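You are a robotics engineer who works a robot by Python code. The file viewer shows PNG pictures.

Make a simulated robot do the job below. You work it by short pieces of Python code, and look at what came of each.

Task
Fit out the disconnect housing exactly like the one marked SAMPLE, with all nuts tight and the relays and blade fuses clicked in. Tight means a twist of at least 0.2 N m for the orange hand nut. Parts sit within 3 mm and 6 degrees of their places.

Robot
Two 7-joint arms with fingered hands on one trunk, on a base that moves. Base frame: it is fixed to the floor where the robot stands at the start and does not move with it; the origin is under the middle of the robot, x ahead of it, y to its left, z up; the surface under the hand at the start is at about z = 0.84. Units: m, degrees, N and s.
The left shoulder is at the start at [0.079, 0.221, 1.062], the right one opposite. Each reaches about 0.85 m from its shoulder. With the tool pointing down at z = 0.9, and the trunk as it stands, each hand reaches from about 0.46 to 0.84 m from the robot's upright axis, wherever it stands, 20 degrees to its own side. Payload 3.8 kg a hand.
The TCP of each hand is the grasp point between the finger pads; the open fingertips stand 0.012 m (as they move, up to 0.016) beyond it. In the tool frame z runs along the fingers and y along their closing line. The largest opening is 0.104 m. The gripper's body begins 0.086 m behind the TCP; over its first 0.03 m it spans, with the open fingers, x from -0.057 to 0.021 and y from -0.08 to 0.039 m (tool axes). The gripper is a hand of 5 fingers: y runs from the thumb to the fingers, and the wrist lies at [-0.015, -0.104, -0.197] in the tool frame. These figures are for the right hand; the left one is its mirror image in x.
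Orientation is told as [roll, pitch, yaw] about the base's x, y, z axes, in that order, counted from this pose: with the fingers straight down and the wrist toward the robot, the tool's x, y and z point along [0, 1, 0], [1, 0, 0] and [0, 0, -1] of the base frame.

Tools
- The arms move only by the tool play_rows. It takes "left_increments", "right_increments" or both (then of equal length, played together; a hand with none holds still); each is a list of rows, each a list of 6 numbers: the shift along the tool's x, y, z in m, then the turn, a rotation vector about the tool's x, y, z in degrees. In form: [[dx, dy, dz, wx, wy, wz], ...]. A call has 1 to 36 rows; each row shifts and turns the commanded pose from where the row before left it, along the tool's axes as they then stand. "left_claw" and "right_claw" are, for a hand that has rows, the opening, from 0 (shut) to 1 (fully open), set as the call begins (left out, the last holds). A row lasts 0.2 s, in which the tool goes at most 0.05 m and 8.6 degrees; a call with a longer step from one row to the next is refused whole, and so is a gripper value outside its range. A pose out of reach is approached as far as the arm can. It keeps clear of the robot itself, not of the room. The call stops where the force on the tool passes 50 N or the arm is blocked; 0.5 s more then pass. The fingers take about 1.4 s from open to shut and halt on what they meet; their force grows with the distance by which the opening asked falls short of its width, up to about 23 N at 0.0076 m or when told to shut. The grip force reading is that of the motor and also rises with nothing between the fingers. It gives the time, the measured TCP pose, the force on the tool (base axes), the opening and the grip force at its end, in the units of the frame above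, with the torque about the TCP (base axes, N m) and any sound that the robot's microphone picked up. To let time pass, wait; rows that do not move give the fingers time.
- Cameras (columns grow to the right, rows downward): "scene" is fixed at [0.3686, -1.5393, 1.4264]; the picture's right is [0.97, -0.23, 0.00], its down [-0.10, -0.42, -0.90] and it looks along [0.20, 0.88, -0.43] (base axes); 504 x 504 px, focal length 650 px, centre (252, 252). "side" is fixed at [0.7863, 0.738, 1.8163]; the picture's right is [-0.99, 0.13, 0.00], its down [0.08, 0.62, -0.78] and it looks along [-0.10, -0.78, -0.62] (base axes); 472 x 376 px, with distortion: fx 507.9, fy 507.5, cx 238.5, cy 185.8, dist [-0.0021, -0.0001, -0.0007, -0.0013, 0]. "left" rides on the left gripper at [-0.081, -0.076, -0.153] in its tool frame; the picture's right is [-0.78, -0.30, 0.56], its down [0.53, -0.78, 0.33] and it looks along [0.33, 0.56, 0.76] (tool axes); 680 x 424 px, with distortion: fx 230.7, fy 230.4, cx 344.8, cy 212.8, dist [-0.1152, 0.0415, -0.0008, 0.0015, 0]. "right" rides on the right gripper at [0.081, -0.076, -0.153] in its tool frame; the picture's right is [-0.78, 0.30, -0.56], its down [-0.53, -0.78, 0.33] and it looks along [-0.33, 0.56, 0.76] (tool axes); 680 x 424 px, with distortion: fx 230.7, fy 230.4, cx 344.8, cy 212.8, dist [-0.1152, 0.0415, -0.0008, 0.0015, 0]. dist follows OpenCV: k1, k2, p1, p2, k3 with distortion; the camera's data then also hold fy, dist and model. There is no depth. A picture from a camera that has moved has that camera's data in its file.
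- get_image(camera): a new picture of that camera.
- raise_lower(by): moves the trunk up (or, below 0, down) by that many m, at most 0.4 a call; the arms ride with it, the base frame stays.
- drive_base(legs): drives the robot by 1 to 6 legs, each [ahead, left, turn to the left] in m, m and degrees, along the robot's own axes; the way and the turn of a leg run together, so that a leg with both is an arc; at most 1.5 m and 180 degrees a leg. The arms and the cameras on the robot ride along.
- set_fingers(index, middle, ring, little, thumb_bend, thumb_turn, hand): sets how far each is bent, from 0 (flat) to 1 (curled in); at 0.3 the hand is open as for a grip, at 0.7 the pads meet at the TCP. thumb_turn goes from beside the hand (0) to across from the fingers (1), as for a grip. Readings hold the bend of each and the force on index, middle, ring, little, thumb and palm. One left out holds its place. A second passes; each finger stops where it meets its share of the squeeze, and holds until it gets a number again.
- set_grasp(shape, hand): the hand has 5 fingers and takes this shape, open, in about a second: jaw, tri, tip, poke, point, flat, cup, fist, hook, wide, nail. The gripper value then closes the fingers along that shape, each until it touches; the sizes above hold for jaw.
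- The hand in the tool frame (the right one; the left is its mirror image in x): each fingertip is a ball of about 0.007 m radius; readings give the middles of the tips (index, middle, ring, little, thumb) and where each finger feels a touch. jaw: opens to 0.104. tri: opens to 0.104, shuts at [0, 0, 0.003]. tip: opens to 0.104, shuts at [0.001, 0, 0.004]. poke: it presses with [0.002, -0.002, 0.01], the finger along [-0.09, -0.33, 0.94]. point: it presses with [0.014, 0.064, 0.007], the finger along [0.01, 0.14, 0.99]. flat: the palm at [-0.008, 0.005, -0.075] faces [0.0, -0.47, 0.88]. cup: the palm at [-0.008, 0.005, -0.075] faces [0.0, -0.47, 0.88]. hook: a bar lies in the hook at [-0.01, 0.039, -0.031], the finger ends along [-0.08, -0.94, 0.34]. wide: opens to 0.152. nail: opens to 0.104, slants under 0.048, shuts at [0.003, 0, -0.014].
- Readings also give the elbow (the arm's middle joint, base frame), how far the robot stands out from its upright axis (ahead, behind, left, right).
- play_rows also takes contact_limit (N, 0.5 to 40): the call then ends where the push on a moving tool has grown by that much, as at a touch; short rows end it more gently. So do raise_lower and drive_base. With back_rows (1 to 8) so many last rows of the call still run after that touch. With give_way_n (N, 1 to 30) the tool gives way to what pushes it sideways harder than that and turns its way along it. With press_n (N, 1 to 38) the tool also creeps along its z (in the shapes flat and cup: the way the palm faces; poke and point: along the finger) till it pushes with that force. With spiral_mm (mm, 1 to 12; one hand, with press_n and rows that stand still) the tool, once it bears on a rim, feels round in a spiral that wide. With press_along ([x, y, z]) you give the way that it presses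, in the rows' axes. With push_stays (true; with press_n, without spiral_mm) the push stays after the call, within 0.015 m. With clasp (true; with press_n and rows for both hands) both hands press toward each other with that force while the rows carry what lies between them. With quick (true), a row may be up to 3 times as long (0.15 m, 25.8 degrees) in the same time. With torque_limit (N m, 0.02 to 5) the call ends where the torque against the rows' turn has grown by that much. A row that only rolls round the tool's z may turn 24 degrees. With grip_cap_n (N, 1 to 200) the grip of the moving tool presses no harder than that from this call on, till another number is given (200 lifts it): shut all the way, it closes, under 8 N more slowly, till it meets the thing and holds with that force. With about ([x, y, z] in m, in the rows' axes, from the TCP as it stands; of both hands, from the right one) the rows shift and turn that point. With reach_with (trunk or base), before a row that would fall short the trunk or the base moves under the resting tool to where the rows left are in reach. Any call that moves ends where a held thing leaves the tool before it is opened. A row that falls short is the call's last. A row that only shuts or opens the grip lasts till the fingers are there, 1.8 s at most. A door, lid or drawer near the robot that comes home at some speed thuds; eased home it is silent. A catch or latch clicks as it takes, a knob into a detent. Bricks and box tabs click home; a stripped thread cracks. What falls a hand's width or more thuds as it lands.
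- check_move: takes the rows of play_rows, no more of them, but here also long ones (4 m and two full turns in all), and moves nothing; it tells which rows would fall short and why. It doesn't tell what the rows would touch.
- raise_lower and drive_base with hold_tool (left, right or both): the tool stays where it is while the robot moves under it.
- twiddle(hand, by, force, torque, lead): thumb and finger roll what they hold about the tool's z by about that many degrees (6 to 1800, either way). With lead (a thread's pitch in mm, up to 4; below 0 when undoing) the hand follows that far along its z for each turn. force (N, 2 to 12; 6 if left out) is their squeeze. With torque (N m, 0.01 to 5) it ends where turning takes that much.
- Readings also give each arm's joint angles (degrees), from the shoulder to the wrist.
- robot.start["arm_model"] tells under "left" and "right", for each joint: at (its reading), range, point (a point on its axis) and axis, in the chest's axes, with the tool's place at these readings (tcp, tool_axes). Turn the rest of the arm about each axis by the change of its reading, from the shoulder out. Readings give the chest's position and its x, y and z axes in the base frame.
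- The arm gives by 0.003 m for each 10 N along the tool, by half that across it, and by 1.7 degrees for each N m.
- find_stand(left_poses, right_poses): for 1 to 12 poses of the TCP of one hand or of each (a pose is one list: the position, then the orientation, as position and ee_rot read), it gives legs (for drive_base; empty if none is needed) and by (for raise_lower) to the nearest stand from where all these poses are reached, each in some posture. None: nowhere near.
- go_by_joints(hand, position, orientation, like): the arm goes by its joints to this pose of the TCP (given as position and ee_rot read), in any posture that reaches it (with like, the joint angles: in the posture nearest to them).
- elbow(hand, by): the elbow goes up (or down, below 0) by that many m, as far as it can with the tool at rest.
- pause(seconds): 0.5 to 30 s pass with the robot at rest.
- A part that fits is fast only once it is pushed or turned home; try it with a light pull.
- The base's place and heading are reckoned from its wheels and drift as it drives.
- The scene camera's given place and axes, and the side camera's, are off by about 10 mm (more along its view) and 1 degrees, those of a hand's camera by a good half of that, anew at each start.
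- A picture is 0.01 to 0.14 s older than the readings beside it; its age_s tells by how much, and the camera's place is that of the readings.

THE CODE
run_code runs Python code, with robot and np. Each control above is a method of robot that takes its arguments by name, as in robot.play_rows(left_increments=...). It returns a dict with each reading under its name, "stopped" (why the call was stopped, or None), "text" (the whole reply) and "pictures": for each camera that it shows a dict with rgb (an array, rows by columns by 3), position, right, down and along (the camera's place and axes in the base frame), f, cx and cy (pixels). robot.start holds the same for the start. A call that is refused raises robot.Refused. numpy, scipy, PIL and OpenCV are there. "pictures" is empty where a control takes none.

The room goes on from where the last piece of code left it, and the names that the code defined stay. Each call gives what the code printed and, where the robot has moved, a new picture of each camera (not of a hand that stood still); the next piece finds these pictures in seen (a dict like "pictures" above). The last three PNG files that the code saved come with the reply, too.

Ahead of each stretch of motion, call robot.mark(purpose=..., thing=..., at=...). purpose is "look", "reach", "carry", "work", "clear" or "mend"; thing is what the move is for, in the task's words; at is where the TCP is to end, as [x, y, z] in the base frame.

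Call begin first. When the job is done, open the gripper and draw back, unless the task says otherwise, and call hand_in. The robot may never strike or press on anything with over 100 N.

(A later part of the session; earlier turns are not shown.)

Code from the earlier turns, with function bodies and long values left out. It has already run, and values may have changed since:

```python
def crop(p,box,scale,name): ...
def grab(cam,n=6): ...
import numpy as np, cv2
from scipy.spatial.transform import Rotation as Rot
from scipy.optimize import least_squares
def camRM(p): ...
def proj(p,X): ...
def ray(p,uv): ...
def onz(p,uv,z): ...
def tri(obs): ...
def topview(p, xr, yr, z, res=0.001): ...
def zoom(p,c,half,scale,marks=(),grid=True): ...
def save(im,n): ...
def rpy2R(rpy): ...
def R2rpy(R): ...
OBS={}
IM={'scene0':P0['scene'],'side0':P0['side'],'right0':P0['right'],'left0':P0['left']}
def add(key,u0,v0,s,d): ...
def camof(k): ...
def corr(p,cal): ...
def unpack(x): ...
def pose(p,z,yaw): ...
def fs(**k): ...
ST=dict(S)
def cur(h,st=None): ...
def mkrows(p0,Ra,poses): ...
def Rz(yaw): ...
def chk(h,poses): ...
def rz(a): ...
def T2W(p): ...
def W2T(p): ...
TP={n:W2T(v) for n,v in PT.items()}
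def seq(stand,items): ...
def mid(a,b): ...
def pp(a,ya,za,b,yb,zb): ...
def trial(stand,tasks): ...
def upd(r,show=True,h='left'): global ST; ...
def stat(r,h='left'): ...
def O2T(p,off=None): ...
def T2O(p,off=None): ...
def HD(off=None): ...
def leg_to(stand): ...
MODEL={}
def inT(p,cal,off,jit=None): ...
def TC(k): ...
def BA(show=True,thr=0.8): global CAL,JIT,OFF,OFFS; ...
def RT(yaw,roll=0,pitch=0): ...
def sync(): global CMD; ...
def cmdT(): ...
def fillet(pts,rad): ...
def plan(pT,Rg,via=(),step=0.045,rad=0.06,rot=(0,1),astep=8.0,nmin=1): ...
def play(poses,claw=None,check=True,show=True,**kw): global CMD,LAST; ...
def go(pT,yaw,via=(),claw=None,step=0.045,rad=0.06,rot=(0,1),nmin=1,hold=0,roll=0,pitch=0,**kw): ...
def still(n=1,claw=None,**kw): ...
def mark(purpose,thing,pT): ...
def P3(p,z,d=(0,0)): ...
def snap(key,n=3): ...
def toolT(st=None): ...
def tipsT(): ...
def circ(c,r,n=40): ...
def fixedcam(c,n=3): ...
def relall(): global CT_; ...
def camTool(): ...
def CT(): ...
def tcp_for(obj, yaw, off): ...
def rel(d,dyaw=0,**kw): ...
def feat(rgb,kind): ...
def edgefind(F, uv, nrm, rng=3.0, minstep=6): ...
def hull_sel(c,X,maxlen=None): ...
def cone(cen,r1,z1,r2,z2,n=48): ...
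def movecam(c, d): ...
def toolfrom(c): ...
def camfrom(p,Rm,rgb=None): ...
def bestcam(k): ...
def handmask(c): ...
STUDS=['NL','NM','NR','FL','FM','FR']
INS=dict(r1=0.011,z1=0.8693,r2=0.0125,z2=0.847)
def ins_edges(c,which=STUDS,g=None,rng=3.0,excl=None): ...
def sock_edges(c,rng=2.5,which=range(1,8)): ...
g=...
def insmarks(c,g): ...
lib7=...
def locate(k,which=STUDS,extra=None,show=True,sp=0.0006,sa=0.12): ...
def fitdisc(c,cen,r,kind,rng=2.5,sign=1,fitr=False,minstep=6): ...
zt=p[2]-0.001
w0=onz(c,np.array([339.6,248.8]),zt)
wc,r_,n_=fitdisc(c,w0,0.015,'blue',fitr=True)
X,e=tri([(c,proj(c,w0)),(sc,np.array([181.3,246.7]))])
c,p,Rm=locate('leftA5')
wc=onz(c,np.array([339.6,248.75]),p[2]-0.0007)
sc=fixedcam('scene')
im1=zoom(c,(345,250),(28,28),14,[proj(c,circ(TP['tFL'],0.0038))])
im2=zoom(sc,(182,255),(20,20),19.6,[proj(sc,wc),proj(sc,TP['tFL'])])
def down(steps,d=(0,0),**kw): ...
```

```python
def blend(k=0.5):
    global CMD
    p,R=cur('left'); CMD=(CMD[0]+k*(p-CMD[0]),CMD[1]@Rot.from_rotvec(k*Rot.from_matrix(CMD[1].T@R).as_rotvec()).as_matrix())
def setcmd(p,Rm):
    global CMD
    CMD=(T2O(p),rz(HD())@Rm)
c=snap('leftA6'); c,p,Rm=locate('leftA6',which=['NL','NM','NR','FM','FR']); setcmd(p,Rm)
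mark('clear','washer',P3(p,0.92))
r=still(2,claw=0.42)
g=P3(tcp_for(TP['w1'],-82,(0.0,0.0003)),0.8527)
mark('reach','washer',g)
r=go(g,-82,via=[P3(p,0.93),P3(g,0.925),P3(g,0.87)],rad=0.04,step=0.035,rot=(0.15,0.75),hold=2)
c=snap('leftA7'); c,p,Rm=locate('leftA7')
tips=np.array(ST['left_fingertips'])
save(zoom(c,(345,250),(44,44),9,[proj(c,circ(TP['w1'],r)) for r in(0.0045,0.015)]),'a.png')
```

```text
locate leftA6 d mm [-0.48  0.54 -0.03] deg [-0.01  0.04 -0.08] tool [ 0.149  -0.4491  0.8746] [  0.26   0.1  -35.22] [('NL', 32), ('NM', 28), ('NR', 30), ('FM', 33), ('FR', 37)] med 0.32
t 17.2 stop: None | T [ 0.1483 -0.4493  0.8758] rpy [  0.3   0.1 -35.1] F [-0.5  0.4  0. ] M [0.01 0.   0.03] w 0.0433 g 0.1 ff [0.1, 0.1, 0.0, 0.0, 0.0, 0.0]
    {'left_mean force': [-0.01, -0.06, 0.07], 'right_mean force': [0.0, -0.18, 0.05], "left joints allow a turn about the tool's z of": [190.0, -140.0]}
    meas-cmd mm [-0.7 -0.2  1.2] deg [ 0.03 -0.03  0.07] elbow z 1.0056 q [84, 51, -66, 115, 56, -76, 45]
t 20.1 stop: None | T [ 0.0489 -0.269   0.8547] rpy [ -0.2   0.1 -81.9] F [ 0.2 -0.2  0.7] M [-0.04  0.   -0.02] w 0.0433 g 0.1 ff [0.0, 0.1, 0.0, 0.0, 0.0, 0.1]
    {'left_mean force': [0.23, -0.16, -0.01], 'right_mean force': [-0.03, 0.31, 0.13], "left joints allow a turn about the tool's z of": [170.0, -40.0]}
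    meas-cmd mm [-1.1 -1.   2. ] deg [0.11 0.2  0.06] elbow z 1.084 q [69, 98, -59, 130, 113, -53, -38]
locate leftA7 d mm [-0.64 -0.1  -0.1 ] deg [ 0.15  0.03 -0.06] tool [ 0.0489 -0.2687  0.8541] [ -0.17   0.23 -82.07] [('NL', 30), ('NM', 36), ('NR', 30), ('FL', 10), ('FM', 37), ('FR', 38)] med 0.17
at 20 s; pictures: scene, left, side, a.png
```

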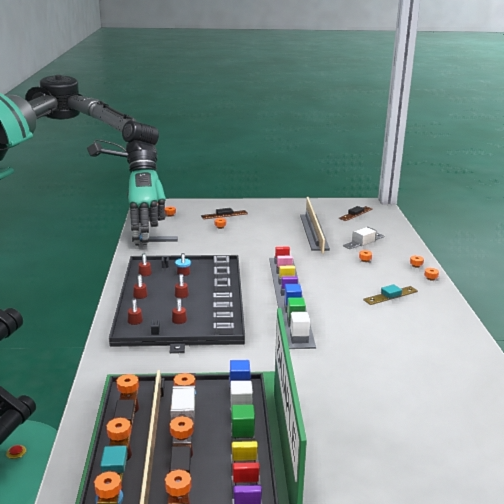

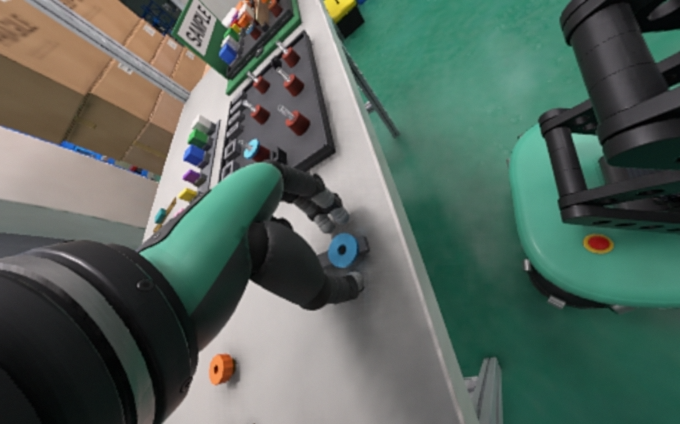

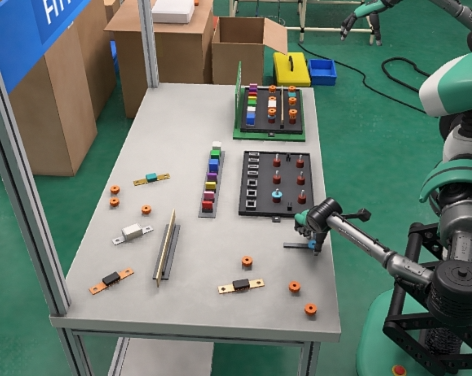

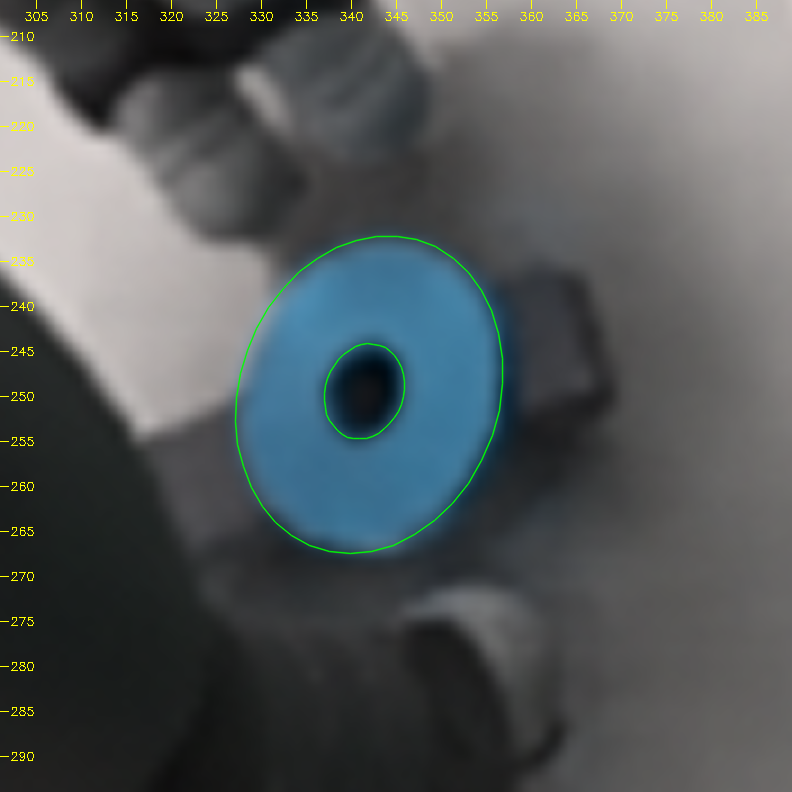

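```python
setcmd(p,Rm)
g=P3(tcp_for(TP['w1'],-82,(0.0008,0.0)),0.852)
r=go(g,-82,claw=0.0,grip_cap_n=8,hold=5)
assert ST['left_width']>0.015
c=snap('leftA8')
g=P3(tcp_for(TP['tNR'],-25,(0.001,0.0)),0.912)
mark('carry','washer',P3(g,0.875))
p=cmdT()[0]
r=go(g,-25,via=[P3(p,0.93),P3(g,0.935)],rad=0.04,step=0.04,rot=(0.1,0.85),hold=1)
c=snap('leftA9'); c,p,Rm=locate('leftA9')
sc=fixedcam('scene')
im1=zoom(c,(355,252),(36,28),14,insmarks(c,INS))
im2=zoom(sc,(134,295),(20,20),19.6,[proj(sc,p),proj(sc,TP['tNR'])])
save(np.hstack([im1,im2]),'a.png')
```

```text
t 21.8 stop: None | T [ 0.0487 -0.2663  0.8527] rpy [  0.3  -0.3 -82. ] F [0.2 0.5 0.3] M [ 0.03 -0.02  0.01] w 0.0203 g 7.1 ff [2.2, 4.6, 0.0, 0.1, 6.3, 0.0]
    {'left_mean force': [0.01, 0.06, 0.2], 'left_touch': [[-0.0052, 0.0121, 0.0037], [0.0074, 0.013, 0.0048], None, None, [0.0016, -0.0128, 0.0026]], 'right_mean force': [-0.13, 0.1, -0.02], "left joints allow a turn about the tool's z of": [170.0, -40.0]}
    meas-cmd mm [-0.5  2.1  0.7] deg [-0.31 -0.29 -0.04] elbow z 1.0852 q [69, 98, -59, 130, 113, -52, -38]
t 24.9 stop: None | T [ 0.0762 -0.6273  0.9125] rpy [ -0.1  -0.3 -24.7] F [ 0.8  0.2 -0.3] M [ 0.   -0.01 -0.02] w 0.0202 g 8.1 ff [2.1, 5.5, 0.0, 0.1, 7.3, 0.0]
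    {'left_touch': [[-0.0057, 0.0106, 0.0028], [0.0081, 0.0131, 0.0039], None, None, [0.0008, -0.0136, 0.0034]], "left joints allow a turn about the tool's z of": [140.0, -100.0]}
    meas-cmd mm [1.6 1.6 0.5] deg [-0.25 -0.19  0.25] elbow z 1.0243 q [95, 14, -73, 98, 47, -94, 70]
locate leftA9 d mm [ 0.95  0.11 -0.03] deg [-0.04  0.01  0.1 ] tool [ 0.076  -0.6267  0.9123] [ -0.08  -0.28 -24.64] [('NL', 39), ('NM', 39), ('NR', 29), ('FL', 25)] med 0.18
at 25 s; pictures: scene, left, side, a.png
```

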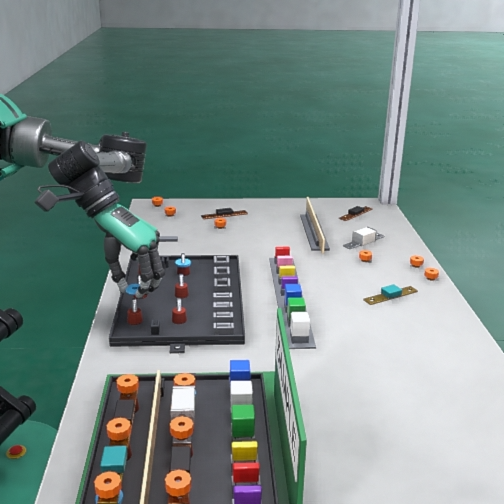

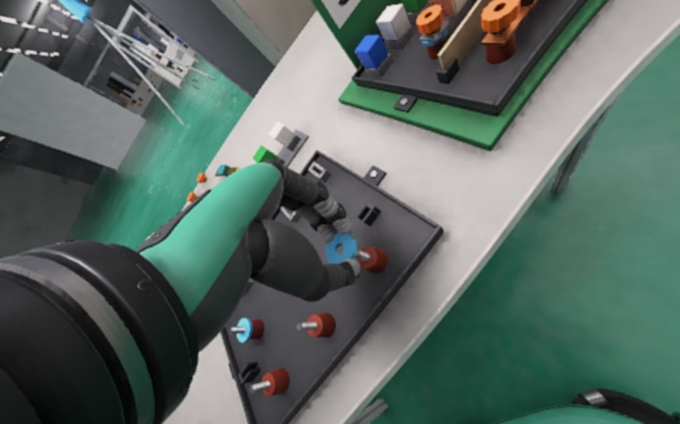

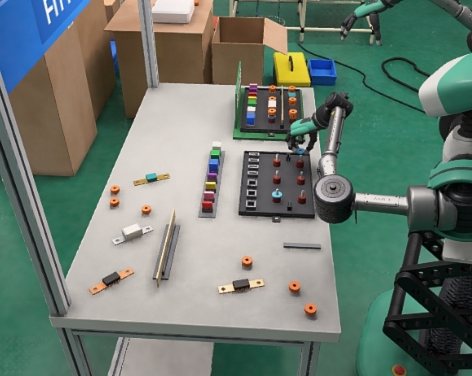

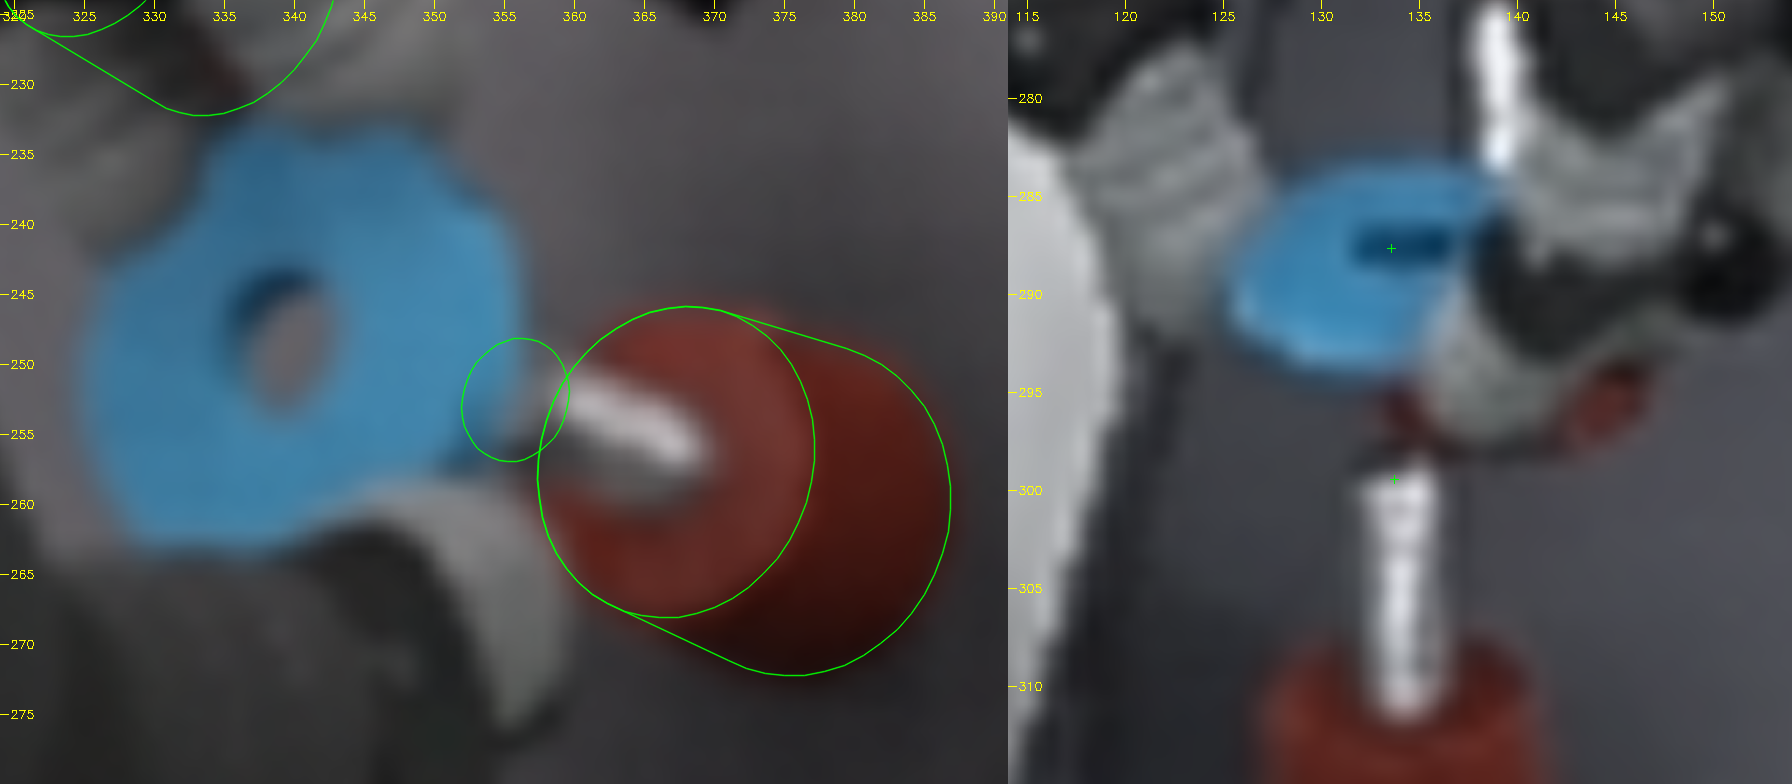

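```python
wc=onz(c,np.array([339.0,248.4]),p[2]-0.0007); X,e=tri([(c,np.array([339.0,248.4])),(sc,np.array([134.4,287.7]))]); print(wc,X,e)
setcmd(p,Rm)
d=np.array(MODEL['tNR'])-(wc[:2]+X[:2])/2; print(d)
r=down([5,7,4,1.5],d=d)
c=snap('leftA10'); c,p,Rm=locate('leftA10')
wc=onz(c,np.array([339.0,248.4]),p[2]-0.0005); d=np.array(MODEL['tNR'])-wc[:2]; print(wc,d)
setcmd(p,Rm)
if np.linalg.norm(d)<0.0015: r=down([0.5,1,1,1,2,3,4,3,2,1.5],d=d*0.8,contact_limit=3)
```

```text
[ 0.0773 -0.6253  0.9116] [ 0.0773 -0.6253  0.9115] [ 0.0386  0.0079  0.0525 -0.0579]
[-0.0023 -0.0027]
t 26.0 stop: None | T [ 0.0736 -0.6299  0.8947] rpy [ -0.1  -0.3 -24.7] F [-0.2  0.4  0.3] M [ 0.01  0.01 -0.05] w 0.0204 g 7.5 ff [1.9, 5.5, 0.0, 0.0, 7.5, 0.1]
    {'left_touch': [[-0.0057, 0.0114, 0.0021], [0.0086, 0.0133, 0.0042], None, None, [0.0005, -0.0138, 0.0033]], "left joints allow a turn about the tool's z of": [140.0, -100.0]}
    meas-cmd mm [-0.1 -0.4 -0.1] deg [-0.03 -0.   -0.1 ] elbow z 1.0154 q [93, 14, -74, 98, 45, -93, 71]
locate leftA10 d mm [0.69 0.56 0.28] deg [ 0.01 -0.    0.08] tool [ 0.0744 -0.6304  0.8952] [ -0.08  -0.29 -24.66] [('NL', 40), ('NM', 39), ('NR', 22), ('FL', 25)] med 0.17
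[ 0.0755 -0.629   0.8947] [-0.0005  0.001 ]
t 28.3 stop: None | T [ 0.0732 -0.6308  0.876 ] rpy [ -0.1  -0.3 -24.7] F [ 0.  -0.1 -0.1] M [-0.    0.01  0.01] w 0.0206 g 8.0 ff [2.0, 5.4, 0.0, 0.1, 7.3, 0.0]
    {'left_touch': [[-0.0057, 0.0113, 0.0028], [0.0084, 0.0136, 0.0043], None, None, [0.0013, -0.0134, 0.0032]], "left joints allow a turn about the tool's z of": [150.0, -100.0]}
    meas-cmd mm [-0.8 -1.2 -0.2] deg [-0.02  0.   -0.08] elbow z 1.0121 q [92, 15, -76, 98, 44, -91, 72]
at 28 s; pictures: scene, left, side
```

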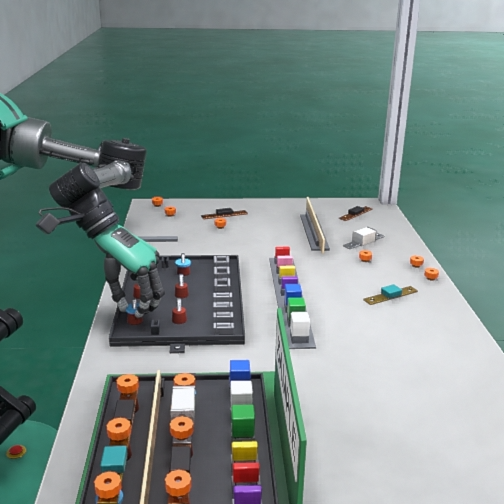

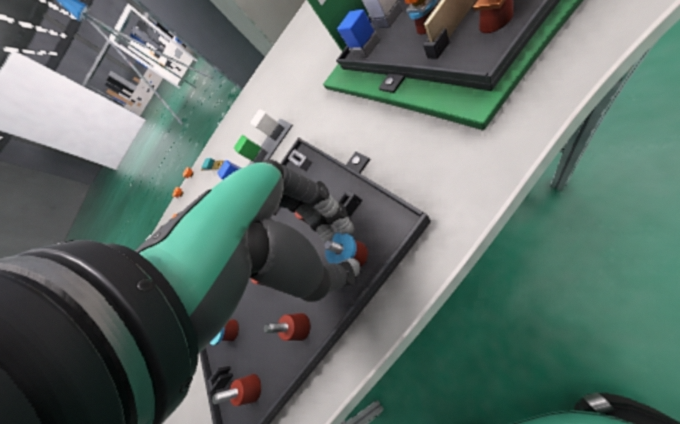

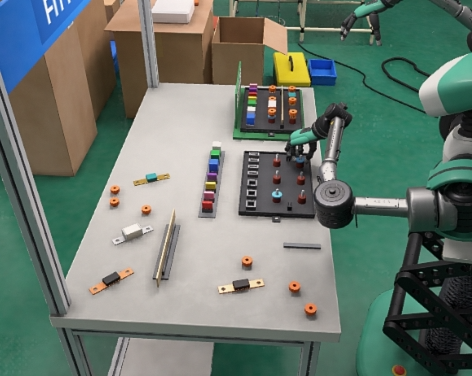

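```python
p=cmdT()[0]
mark('clear','washer',P3(p,0.92))
r=still(2,claw=0.38)
def lyaw(n): d=TP[n+'b']-TP[n+'a']; return np.degrees(np.arctan2(d[1],d[0]))
y1=lyaw('K1')-90; print(y1)
g=P3(TP['K1'],0.868)
mark('reach','black link',P3(g,0.852))
r=go(g,y1,via=[P3(p,0.94),P3(g,0.93)],rad=0.05,step=0.045,rot=(0.15,0.85),hold=1)
c=snap('leftA11'); c,p,Rm=locate('leftA11')
def rect(cen,yaw,l,w,z): return np.array([[cen[0],cen[1],z]])+np.array([[a*l/2,b*w/2,0] for a,b in((1,1),(1,-1),(-1,-1),(-1,1))])@rz(yaw).T
sc=fixedcam('scene')
save(zoom(c,(365,252),(85,55),8,[proj(c,circ(TP[n],0.0045)) for n in('K1a','K1b')]+[proj(c,rect(TP['K1'],y1+90,0.112,0.02,0.843))]),'a.png')
```

```text
t 30.2 stop: None | T [ 0.073  -0.6308  0.8763] rpy [ -0.1  -0.3 -24.7] F [-0.5 -0.7  0.3] M [-0.01  0.03  0.  ] w 0.0384 g 0.1 ff [0.1, 0.1, 0.0, 0.0, 0.1, 0.1]
    {'left_mean force': [0.06, -0.01, -0.01], 'right_mean force': [-0.07, 0.05, -0.07], "left joints allow a turn about the tool's z of": [150.0, -100.0]}
    meas-cmd mm [-1.  -1.2  0.1] deg [-0.02  0.   -0.08] elbow z 1.0121 q [92, 15, -76, 98, 44, -91, 72]
-73.08830053150211
t 33.9 stop: None | T [ 0.2387 -0.1177  0.8707] rpy [  0.    0.1 -73.1] F [ 0.1 -1.3  0.7] M [-0.04  0.01  0.02] w 0.0384 g 0.0 ff [0.1, 0.0, 0.0, 0.0, 0.0, 0.0]
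    {"left joints allow a turn about the tool's z of": [60.0, -230.0]}
    meas-cmd mm [1.9 0.6 2.7] deg [ 0.1   0.01 -0.06] elbow z 1.0368 q [69, 78, -48, 76, 113, -77, -60]
locate leftA11 d mm [-0.3   0.14 -0.4 ] deg [ 0.1  -0.02 -0.09] tool [ 0.2386 -0.1174  0.8694] [  0.04   0.25 -73.34] [('FL', 14)] med 0.26
at 34 s; pictures: scene, left, side, a.png
```

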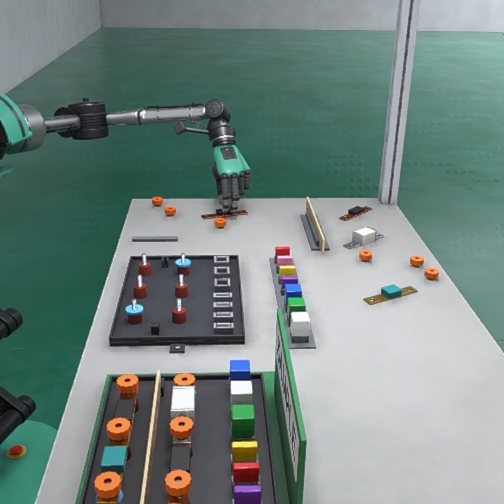

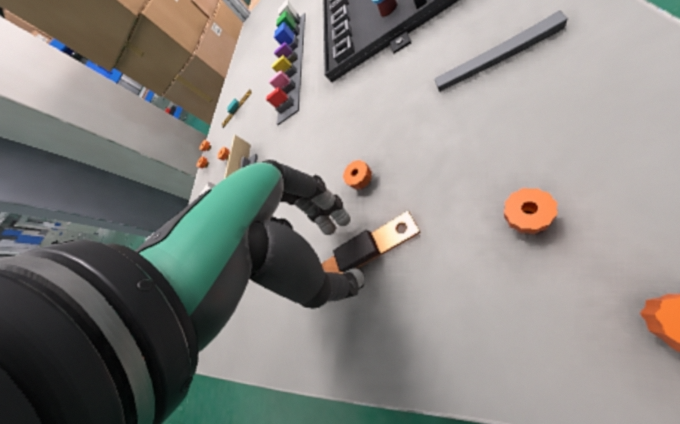

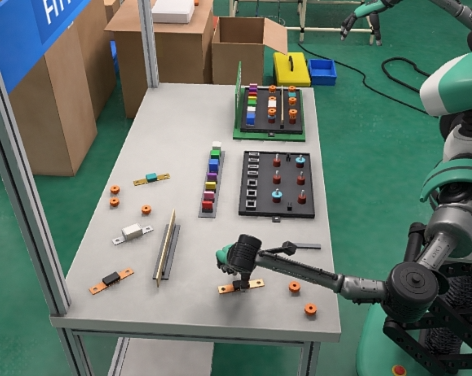

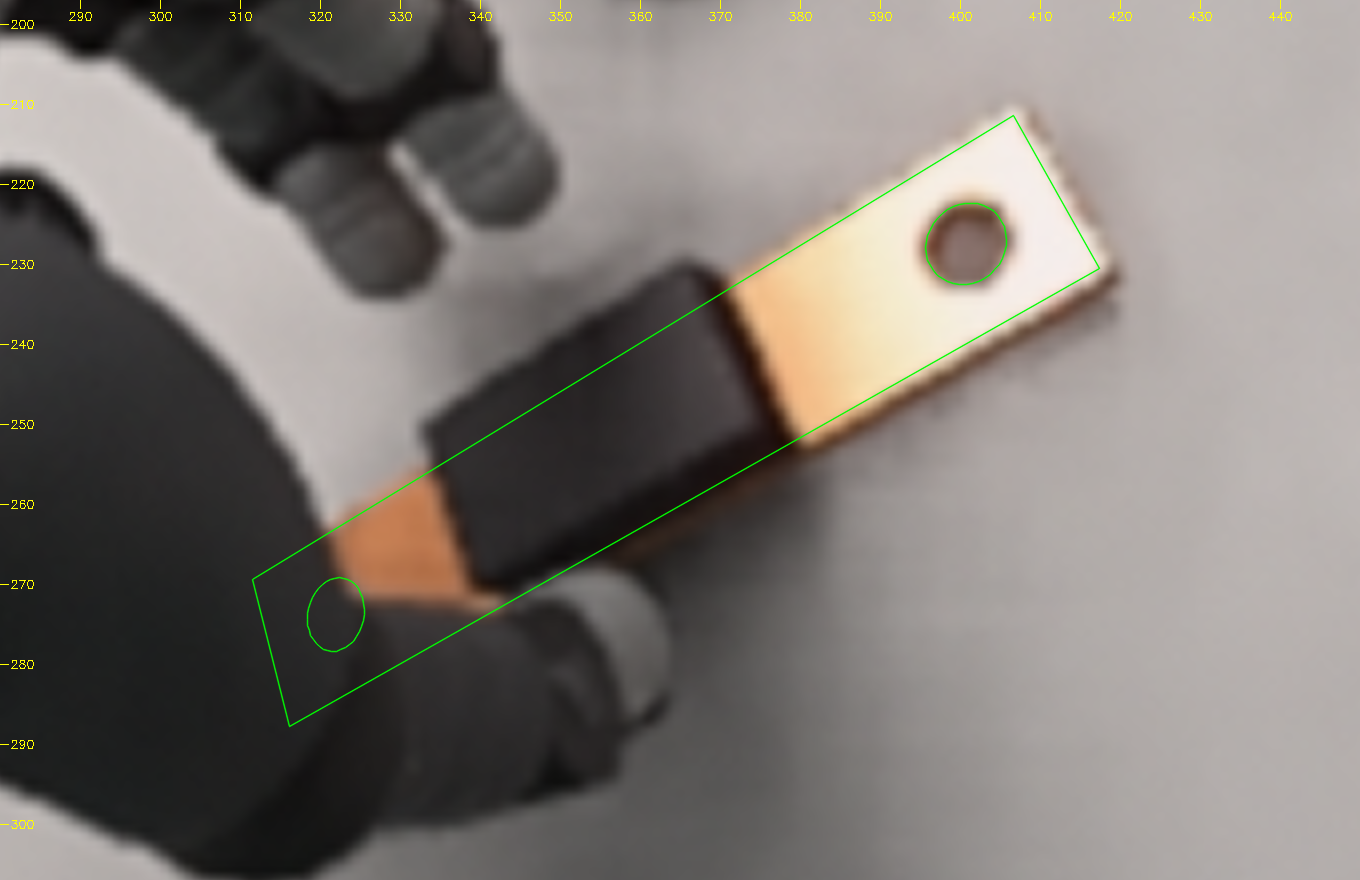

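```python
def inlink(X,n): return rz(-lyaw(n))@(X-P3(TP[n],0))
for z in (0.849,0.851,0.853): print(z,[inlink(onz(c,np.array(uv),z),'K1')[:2].round(4).tolist() for uv in ((332.7,250.3),(365.7,229.0),(375,249.0))])
print([inlink(onz(c,np.array(uv),0.843),'K1')[:2].round(4).tolist() for uv in ((406.7,209.8),(419,230.5),(380.5,252.8),(370.5,231.5),(333,255.3),(400.8,227.6))])
setcmd(p,Rm)
g=P3(tcp_for(TP['K1'],y1,(0.0,-0.0005)),0.8518)
r=go(g,y1,via=[P3(g,0.862)],step=0.007,rad=0.005,hold=2)
c=snap('leftA12')
save(zoom(c,(355,245),(85,55),7,[proj(CT(),t) for t in np.array(ST['left_fingertips'])[[0,1,4]]]),'a.png')
```

```text
0.849 [[0.0217, -0.0127], [-0.0175, -0.0134], [-0.0182, 0.0078]]
0.851 [[0.0205, -0.0116], [-0.0182, -0.0123], [-0.019, 0.0087]]
0.853 [[0.0194, -0.0105], [-0.019, -0.0112], [-0.0197, 0.0095]]
[[-0.0567, -0.0112], [-0.0572, 0.0107], [-0.0194, 0.0108], [-0.0187, -0.0118], [0.0266, -0.0111], [-0.045, 0.0002]]
t 35.3 stop: None | T [ 0.2371 -0.1201  0.8531] rpy [ -0.2  -0.3 -73.3] F [ 1.  -0.3  0.7] M [ 0.04 -0.   -0.02] w 0.039 g 0.1 ff [0.0, 0.1, 0.0, 0.0, 1.2, 0.0]
    {'left_mean force': [0.33, -0.29, 1.15], 'left_touch': [None, None, None, None, [-0.0046, -0.0307, 0.0121]], 'right_mean force': [-0.34, 0.22, -0.01], "left joints allow a turn about the tool's z of": [60.0, -230.0]}
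    meas-cmd mm [ 0.1 -1.4  1.3] deg [-0.32  0.16 -0.26] elbow z 1.0315 q [67, 79, -48, 77, 115, -74, -62]
at 35 s; pictures: scene, left, side, a.png
```

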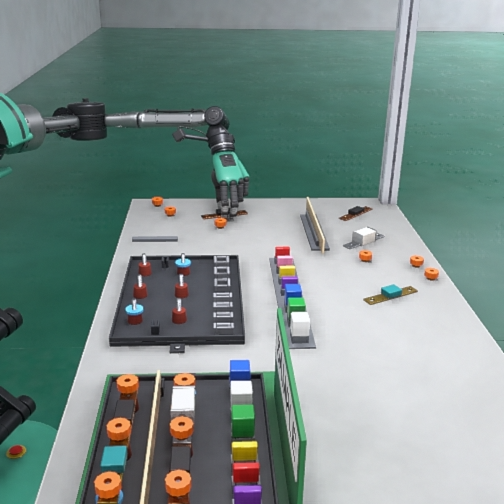

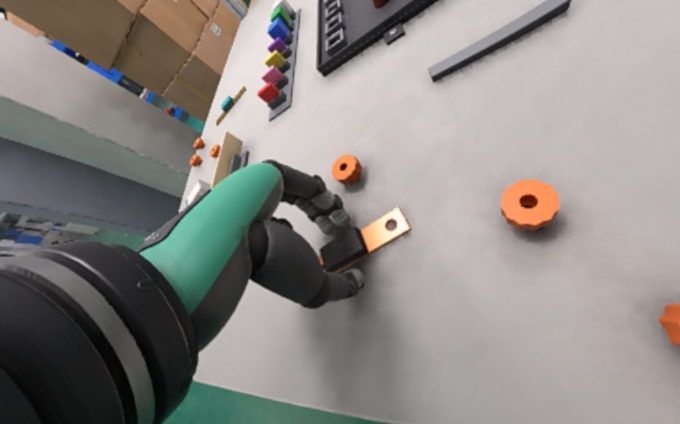

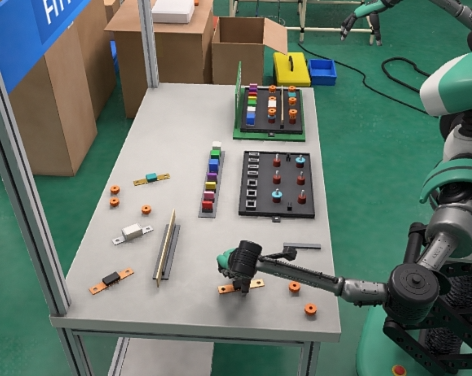

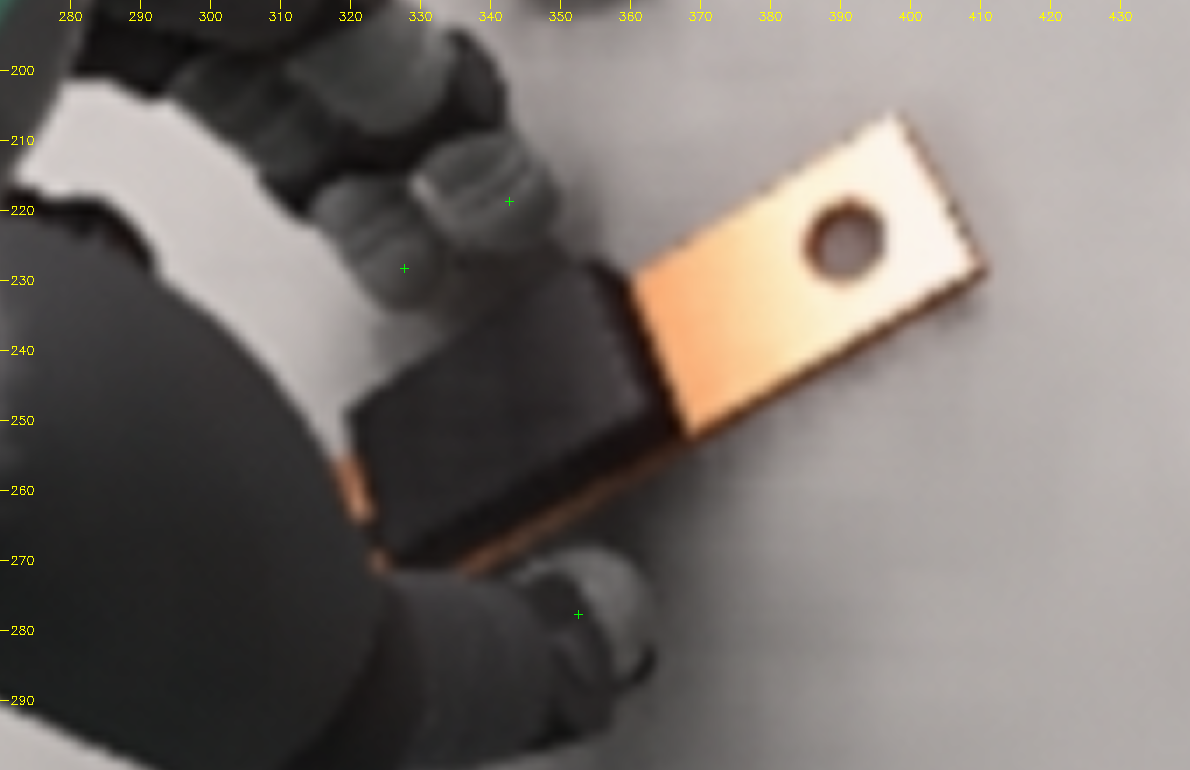

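```python
print(onz(CT(),np.array([390.6,224.3]),0.0094))
r=rel([0,0,0.0004],claw=0.0,grip_cap_n=12,hold=5); print(ST['left_fingertips'])
c=snap('leftA13')
assert ST['left_width']>0.015
p=cmdT()[0]
g=np.array([0.075,-0.493,0.915])
mark('carry','black link',P3(g,0.879))
r=go(g,0,via=[P3(p,0.94),[0.17,-0.36,0.945],P3(g,0.94)],rad=0.05,step=0.04,rot=(0.12,0.88),hold=1); print(ST['left_fingertips'])
c=snap('leftA14'); c,p,Rm=locate('leftA14')
sc=fixedcam('scene')
im1=zoom(TC('leftA13'),(365,240),(65,50),6)
im2=zoom(c,(375,240),(65,50),6)
save(np.hstack([im1,im2]),'a.png')
save(zoom(sc,(142,268),(30,35),14),'b.png')
```

```text
[-0.0443 -0.0005  0.0094]
t 37.7 stop: None | T [ 0.2369 -0.1197  0.8531] rpy [ -0.2  -0.2 -73.2] F [-1.3  0.8  2. ] M [0.06 0.01 0.01] w 0.0172 g 12.0 ff [5.1, 6.2, 0.0, 0.0, 12.9, 0.0]
    {'left_mean force': [0.24, 0.9, 1.09], 'left_touch': [[-0.0087, 0.0097, 0.0039], [0.0082, 0.01, 0.0041], None, None, [-0.0011, -0.0139, 0.0034]], 'right_mean force': [0.0, -0.04, -0.02], "left joints allow a turn about the tool's z of": [60.0, -230.0]}
    meas-cmd mm [-0.1 -1.   0.9] deg [-0.22  0.18 -0.16] elbow z 1.0315 q [67, 79, -48, 77, 114, -75, -62]
[[-0.0092, 0.0157, 0.0044], [0.0079, 0.0144, 0.0035], [0.0246, -0.0065, -0.0645], [0.0381, -0.006, -0.0696], [0.0003, -0.018, 0.0027]]
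t 41.3 stop: None | T [ 0.0751 -0.4947  0.9175] rpy [-0.4  0.   0.3] F [-0.8 -0.3  0.1] M [0.   0.   0.01] w 0.0171 g 12.4 ff [5.4, 6.4, 0.1, 0.0, 11.8, 0.0]
    {'left_touch': [[-0.0099, 0.01, 0.0031], [0.0083, 0.0102, 0.0042], None, None, [0.0002, -0.0133, 0.0028]], "left joints allow a turn about the tool's z of": [240.0, -110.0]}
    meas-cmd mm [ 0.1 -1.7  2.5] deg [-0.39  0.07  0.26] elbow z 1.0667 q [105, 34, -81, 118, 58, -105, 97]
[[-0.0092, 0.0157, 0.0044], [0.0079, 0.0144, 0.0035], [0.0255, -0.0048, -0.0657], [0.0376, -0.0057, -0.0714], [0.0003, -0.018, 0.0027]]
locate leftA14 d mm [ 0.29  0.21 -0.42] deg [ 0.02  0.03 -0.04] tool [ 0.0745 -0.4948  0.9158] [-0.38  0.05  0.16] [('NM', 30), ('NR', 8), ('FM', 35), ('FR', 38)] med 0.22
at 41 s; pictures: scene, left, side, a.png, b.png
```

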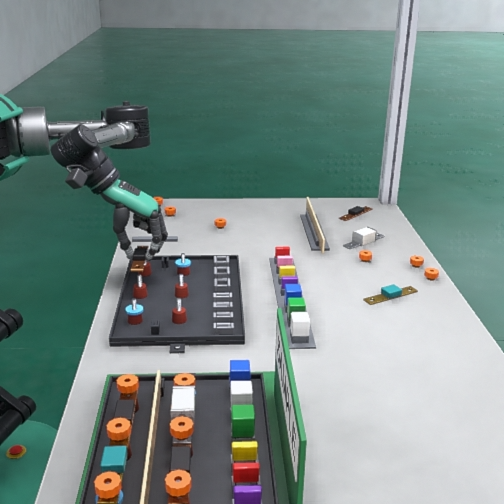

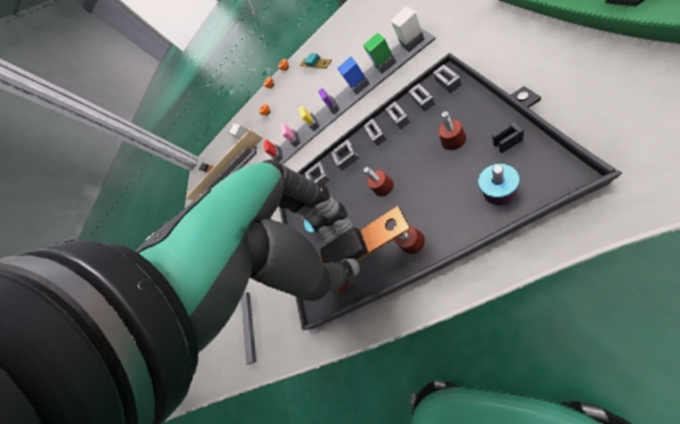

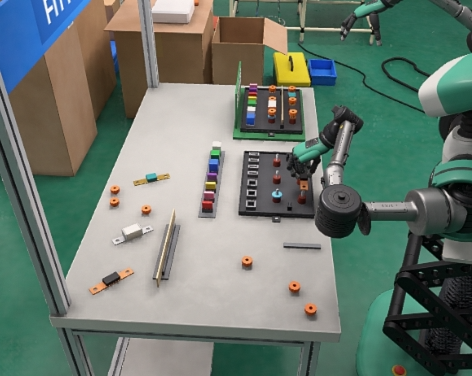

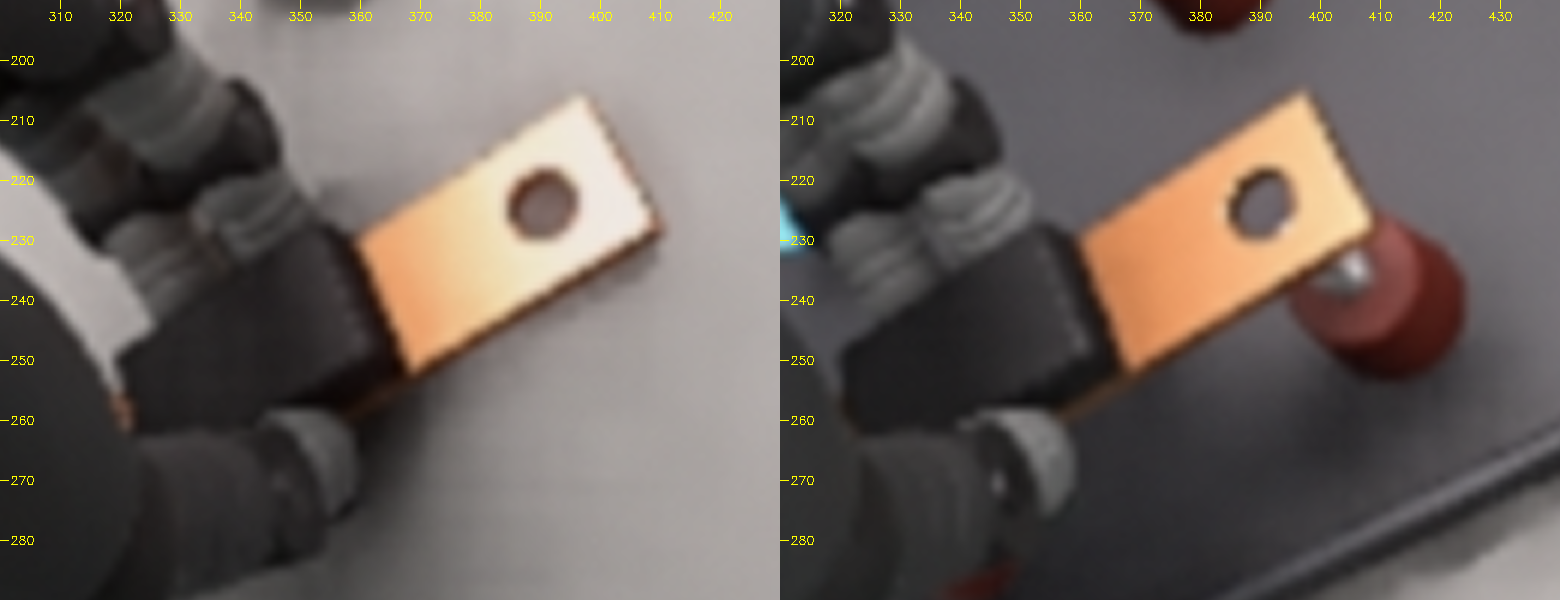

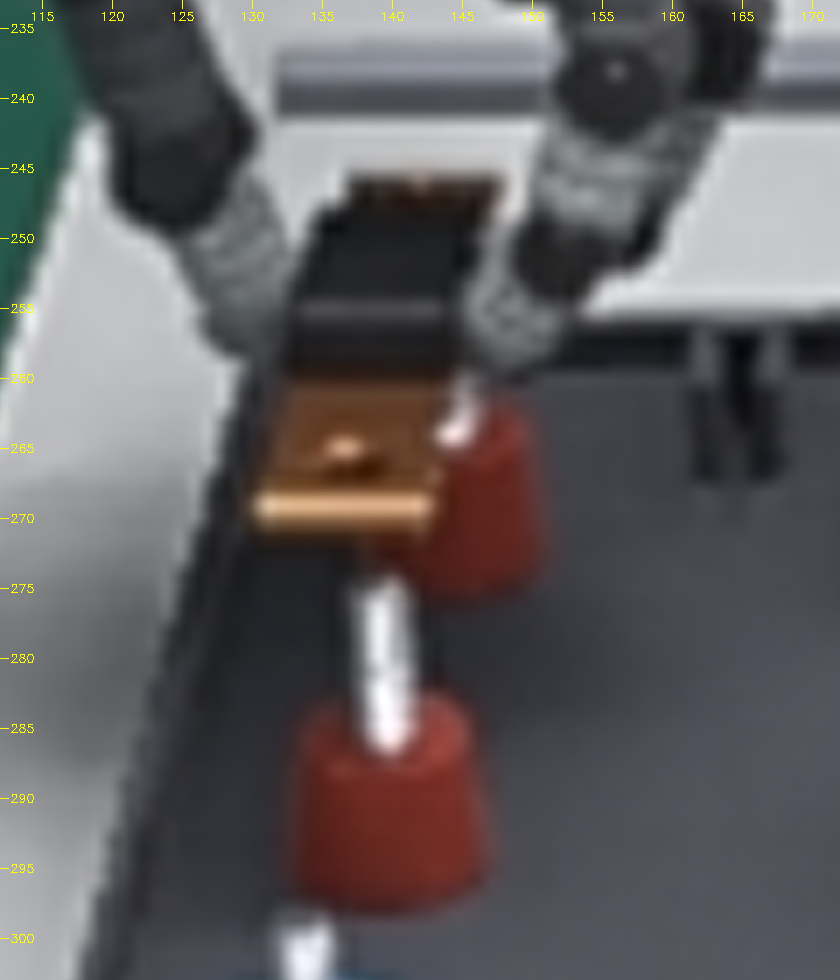

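```python
lib8='''
def linkpts(x,z,hw=0.011,hl=0.057,b0=0.021,rh=0.0047,far=None):
    # x: centre u,v and heading (deg) of the axis towards the visible hole
    pts=[];nr=[];tag=[]
    for s in np.arange(b0+0.002,hl-0.002,0.0015):
        pts+=[(s,hw),(s,-hw)]; nr+=[(0,1),(0,-1)]; tag+=[0,1]
    for t in np.arange(-hw+0.002,hw-0.001,0.0015): pts.append((hl,t)); nr.append((1,0)); tag.append(2)
    for a in np.linspace(0,2*np.pi,24,endpoint=False): pts.append((0.045+rh*np.cos(a),rh*np.sin(a))); nr.append((-np.cos(a),-np.sin(a))); tag.append(3)
    Rm=rz(x[2]); P=np.c_[np.array(pts),np.zeros(len(pts))]@Rm.T+[x[0],x[1],z]; N=np.c_[np.array(nr),np.zeros(len(pts))]@Rm.T
    return P,N,np.array(tag)
def imnormal(c,P,N):
    T=np.cross([0,0,1.],N); u=proj(c,P); t=proj(c,P+T*1e-4)-u; o=proj(c,P+N*1e-4)-u
    n=np.c_[t[:,1],-t[:,0]]; n/=np.linalg.norm(n,axis=1)[:,None]; n*=np.sign(np.sum(n*o,1))[:,None]
    return u,n
def fitlink(c,x,z,kind='orange',hw=0.011,hl=0.057,b0=0.021,sign=1,use=(0,1,2,3),show=True,rng=3):
    F=sign*feat(c['rgb'],kind); y=np.r_[x,0,0,0]
    for it in range(4):
        P,N,tag=linkpts(y,z,hw,hl,b0); u,n=imnormal(c,P,N); m,ok=edgefind(F,u,n,rng if it==0 else 1.8,4); ok&=np.isin(tag,use)
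        def res(y):
            P,N,tag=linkpts(y,z,hw,hl,b0); P=P+N*np.where(tag<2,y[3],np.where(tag==2,y[4],y[5]))[:,None]
            return np.r_[np.sum((proj(c,P[ok])-m[ok])*n[ok],1)/0.25,y[3:]/0.001]
        sol=least_squares(res,y,loss='soft_l1',x_scale=[1e-3,1e-3,1,1e-3,1e-3,1e-3]); y=sol.x
    if show:
        sl=[]
        for t in (0,1):
            k=ok&(tag==t)
            if k.sum()>4:
                q=(onz(c,m[k],z)-[y[0],y[1],z])@rz(y[2]); sl.append((np.degrees(np.polyfit(q[:,0],q[:,1],1)[0]).round(2),q[:,1].mean().round(4)))
        print('link',y[:3].round(4),'grow mm',(y[3:]*1000).round(2),'n',[int((ok&(tag==t)).sum()) for t in range(4)],'edge slopes',sl,'med',np.median(np.abs(sol.fun)).round(2))
    return y[:3]
def holes(x,z): d=rz(x[2])@[0.045,0,0]; return P3(x,z)+d,P3(x,z)-d
def linkmarks(c,x,z,hw=0.011,hl=0.057): return [proj(c,circ(h,0.0047)) for h in holes(x,z)]+[proj(c,rect(x,x[2],2*hl,2*hw,z))]
'''
open('lib8.py','w').write(lib8); exec(lib8)
zl=p[2]-0.0094
x=fitlink(c,[p[0],p[1],-90],zl); print(holes(x,zl))
# same fit on the picture taken on the bench
c13=bestcam('leftA13'); p13,R13=toolfrom(c13); x13=fitlink(c13,[p13[0],p13[1],R2rpy(R13)[2]-90],0.8432); print(R13.T@(P3(x13,0.8432)-p13),x13[2]-R2rpy(R13)[2], '| now',Rm.T@(P3(x,zl)-p),x[2]-R2rpy(Rm)[2])
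im1=zoom(c,(380,232),(42,35),12,linkmarks(c,x,zl)+insmarks(c,INS))
im2=zoom(sc,(140,262),(21,21),20,linkmarks(sc,x,zl))
save(np.hstack([im1,im2]),'a.png')
```

```text
link [  0.0735  -0.4937 -88.8427] grow mm [0.36 0.5  0.2 ] n [22, 22, 13, 24] edge slopes [(np.float64(1.09), np.float64(0.0113)), (np.float64(-1.54), np.float64(-0.0114))] med 0.59
(array([ 0.0744, -0.5387,  0.9064]), array([ 0.0726, -0.4487,  0.9064]))
link [   0.2369   -0.1183 -163.3229] grow mm [0.78 1.06 1.22] n [20, 22, 12, 14] edge slopes [(np.float64(2.87), np.float64(0.0118)), (np.float64(-1.45), np.float64(-0.0117))] med 0.78
[ 0.0007 -0.0012  0.0086] -90.04901271626557 | now [ 0.0011 -0.001   0.0094] -89.0017082332449
at 41 s; pictures: a.png
```

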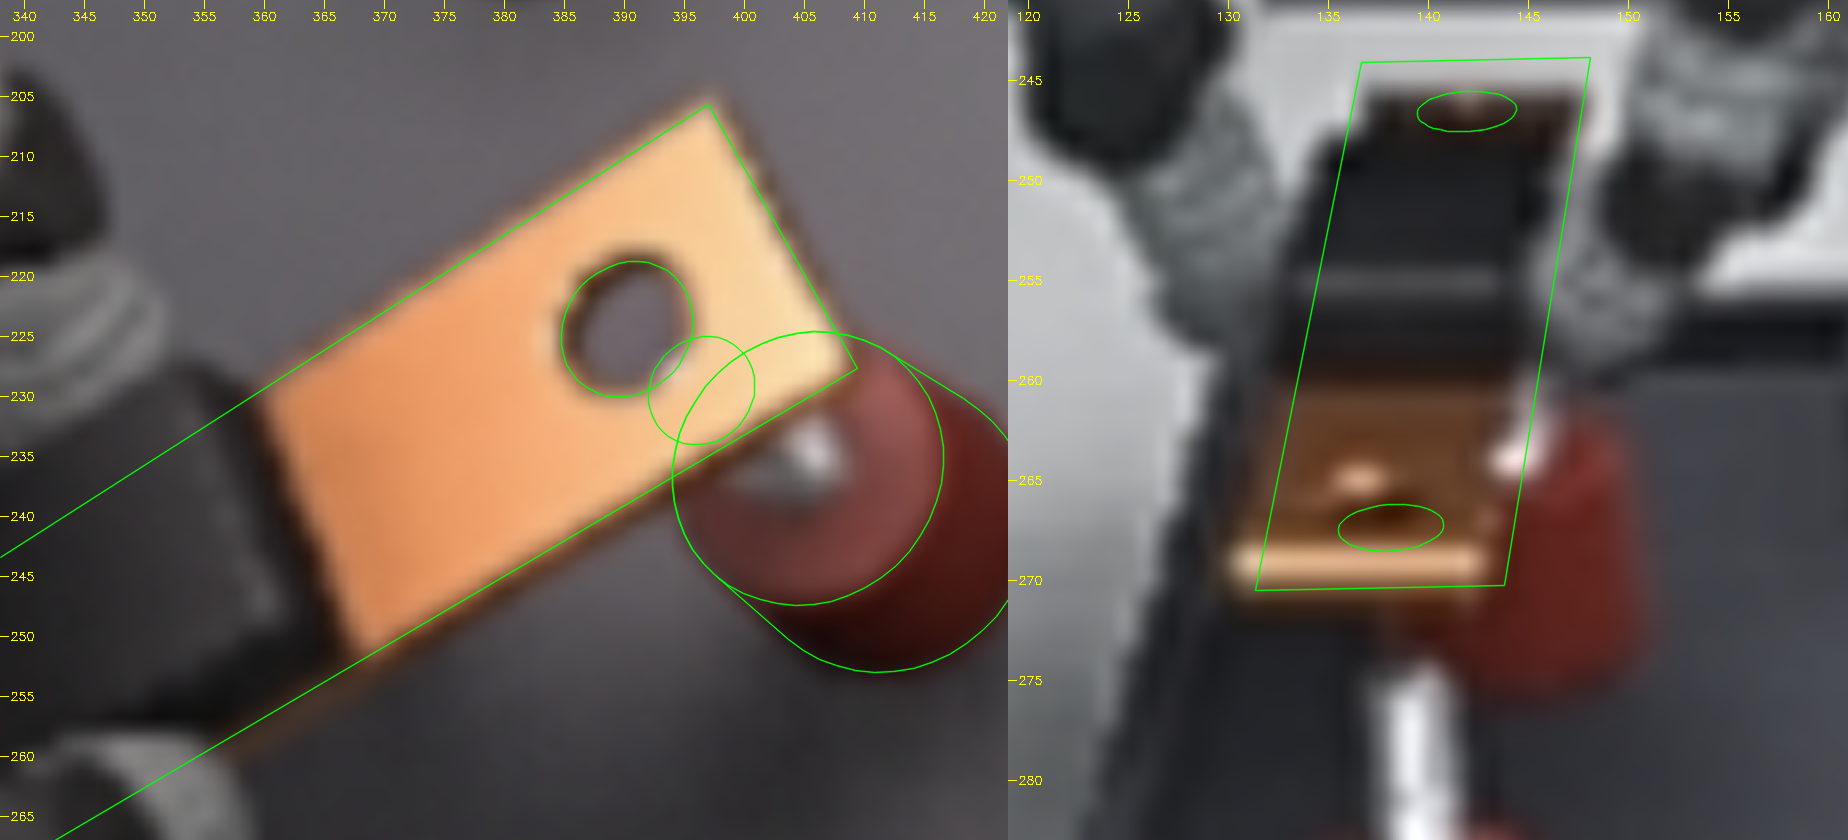

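```python
ims=[zoom(dict(rgb=IM[k]['rgb']),(362,237),(52,36),6) for k in('leftA12','leftA13','leftA14')]
ims=[np.clip(255*(im/255.)**0.7,0,255).astype(np.uint8) for im in ims]
ct=CT(); mk=[proj(ct,rect([0.0007,-0.001],180,0.114,0.022,0.0094)),proj(ct,rect([0.0007,-0.001],180,0.038,0.021,0.0004))]
ims2=[zoom(dict(rgb=np.clip(255*(IM[k]['rgb']/255.)**0.6,0,255).astype(np.uint8)),(362,237),(52,36),8,mk) for k in('leftA12','leftA14')]
save(np.hstack(ims2),'a.png')
sd=fixedcam('side')
save(np.hstack([zoom(sd,(302,180),(18,18),20),zoom(sd,(302,180),(18,18),20,linkmarks(sd,x,zl))]),'b.png')
print(proj(sc,np.array([TP['tNM'],TP['bNM']])),OBS['tNM']['scene0'],OBS['bNM']['scene0'])
print(sc['rgb'][242:274,137:141].mean(1).round().astype(int).tolist())
```

```text
[[139.0281 274.9067]
 [139.726  285.569 ]] [139.3333 274.8889] [139.7778 285.7778]
[[189, 191, 193], [190, 192, 194], [190, 191, 193], [162, 162, 162], [80, 76, 75], [50, 44, 42], [33, 30, 29], [27, 27, 29], [29, 30, 34], [33, 34, 37], [36, 37, 40], [36, 37, 40], [43, 44, 46], [72, 72, 75], [51, 51, 53], [34, 33, 35], [36, 33, 34], [36, 27, 25], [52, 34, 24], [90, 62, 45], [95, 60, 40], [95, 58, 36], [110, 71, 46], [133, 94, 69], [87, 50, 27], [79, 42, 19], [131, 89, 57], [220, 174, 136], [150, 108, 76], [82, 49, 30], [58, 32, 25], [51, 31, 29]]
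at 41 s; pictures: a.png, b.png
```

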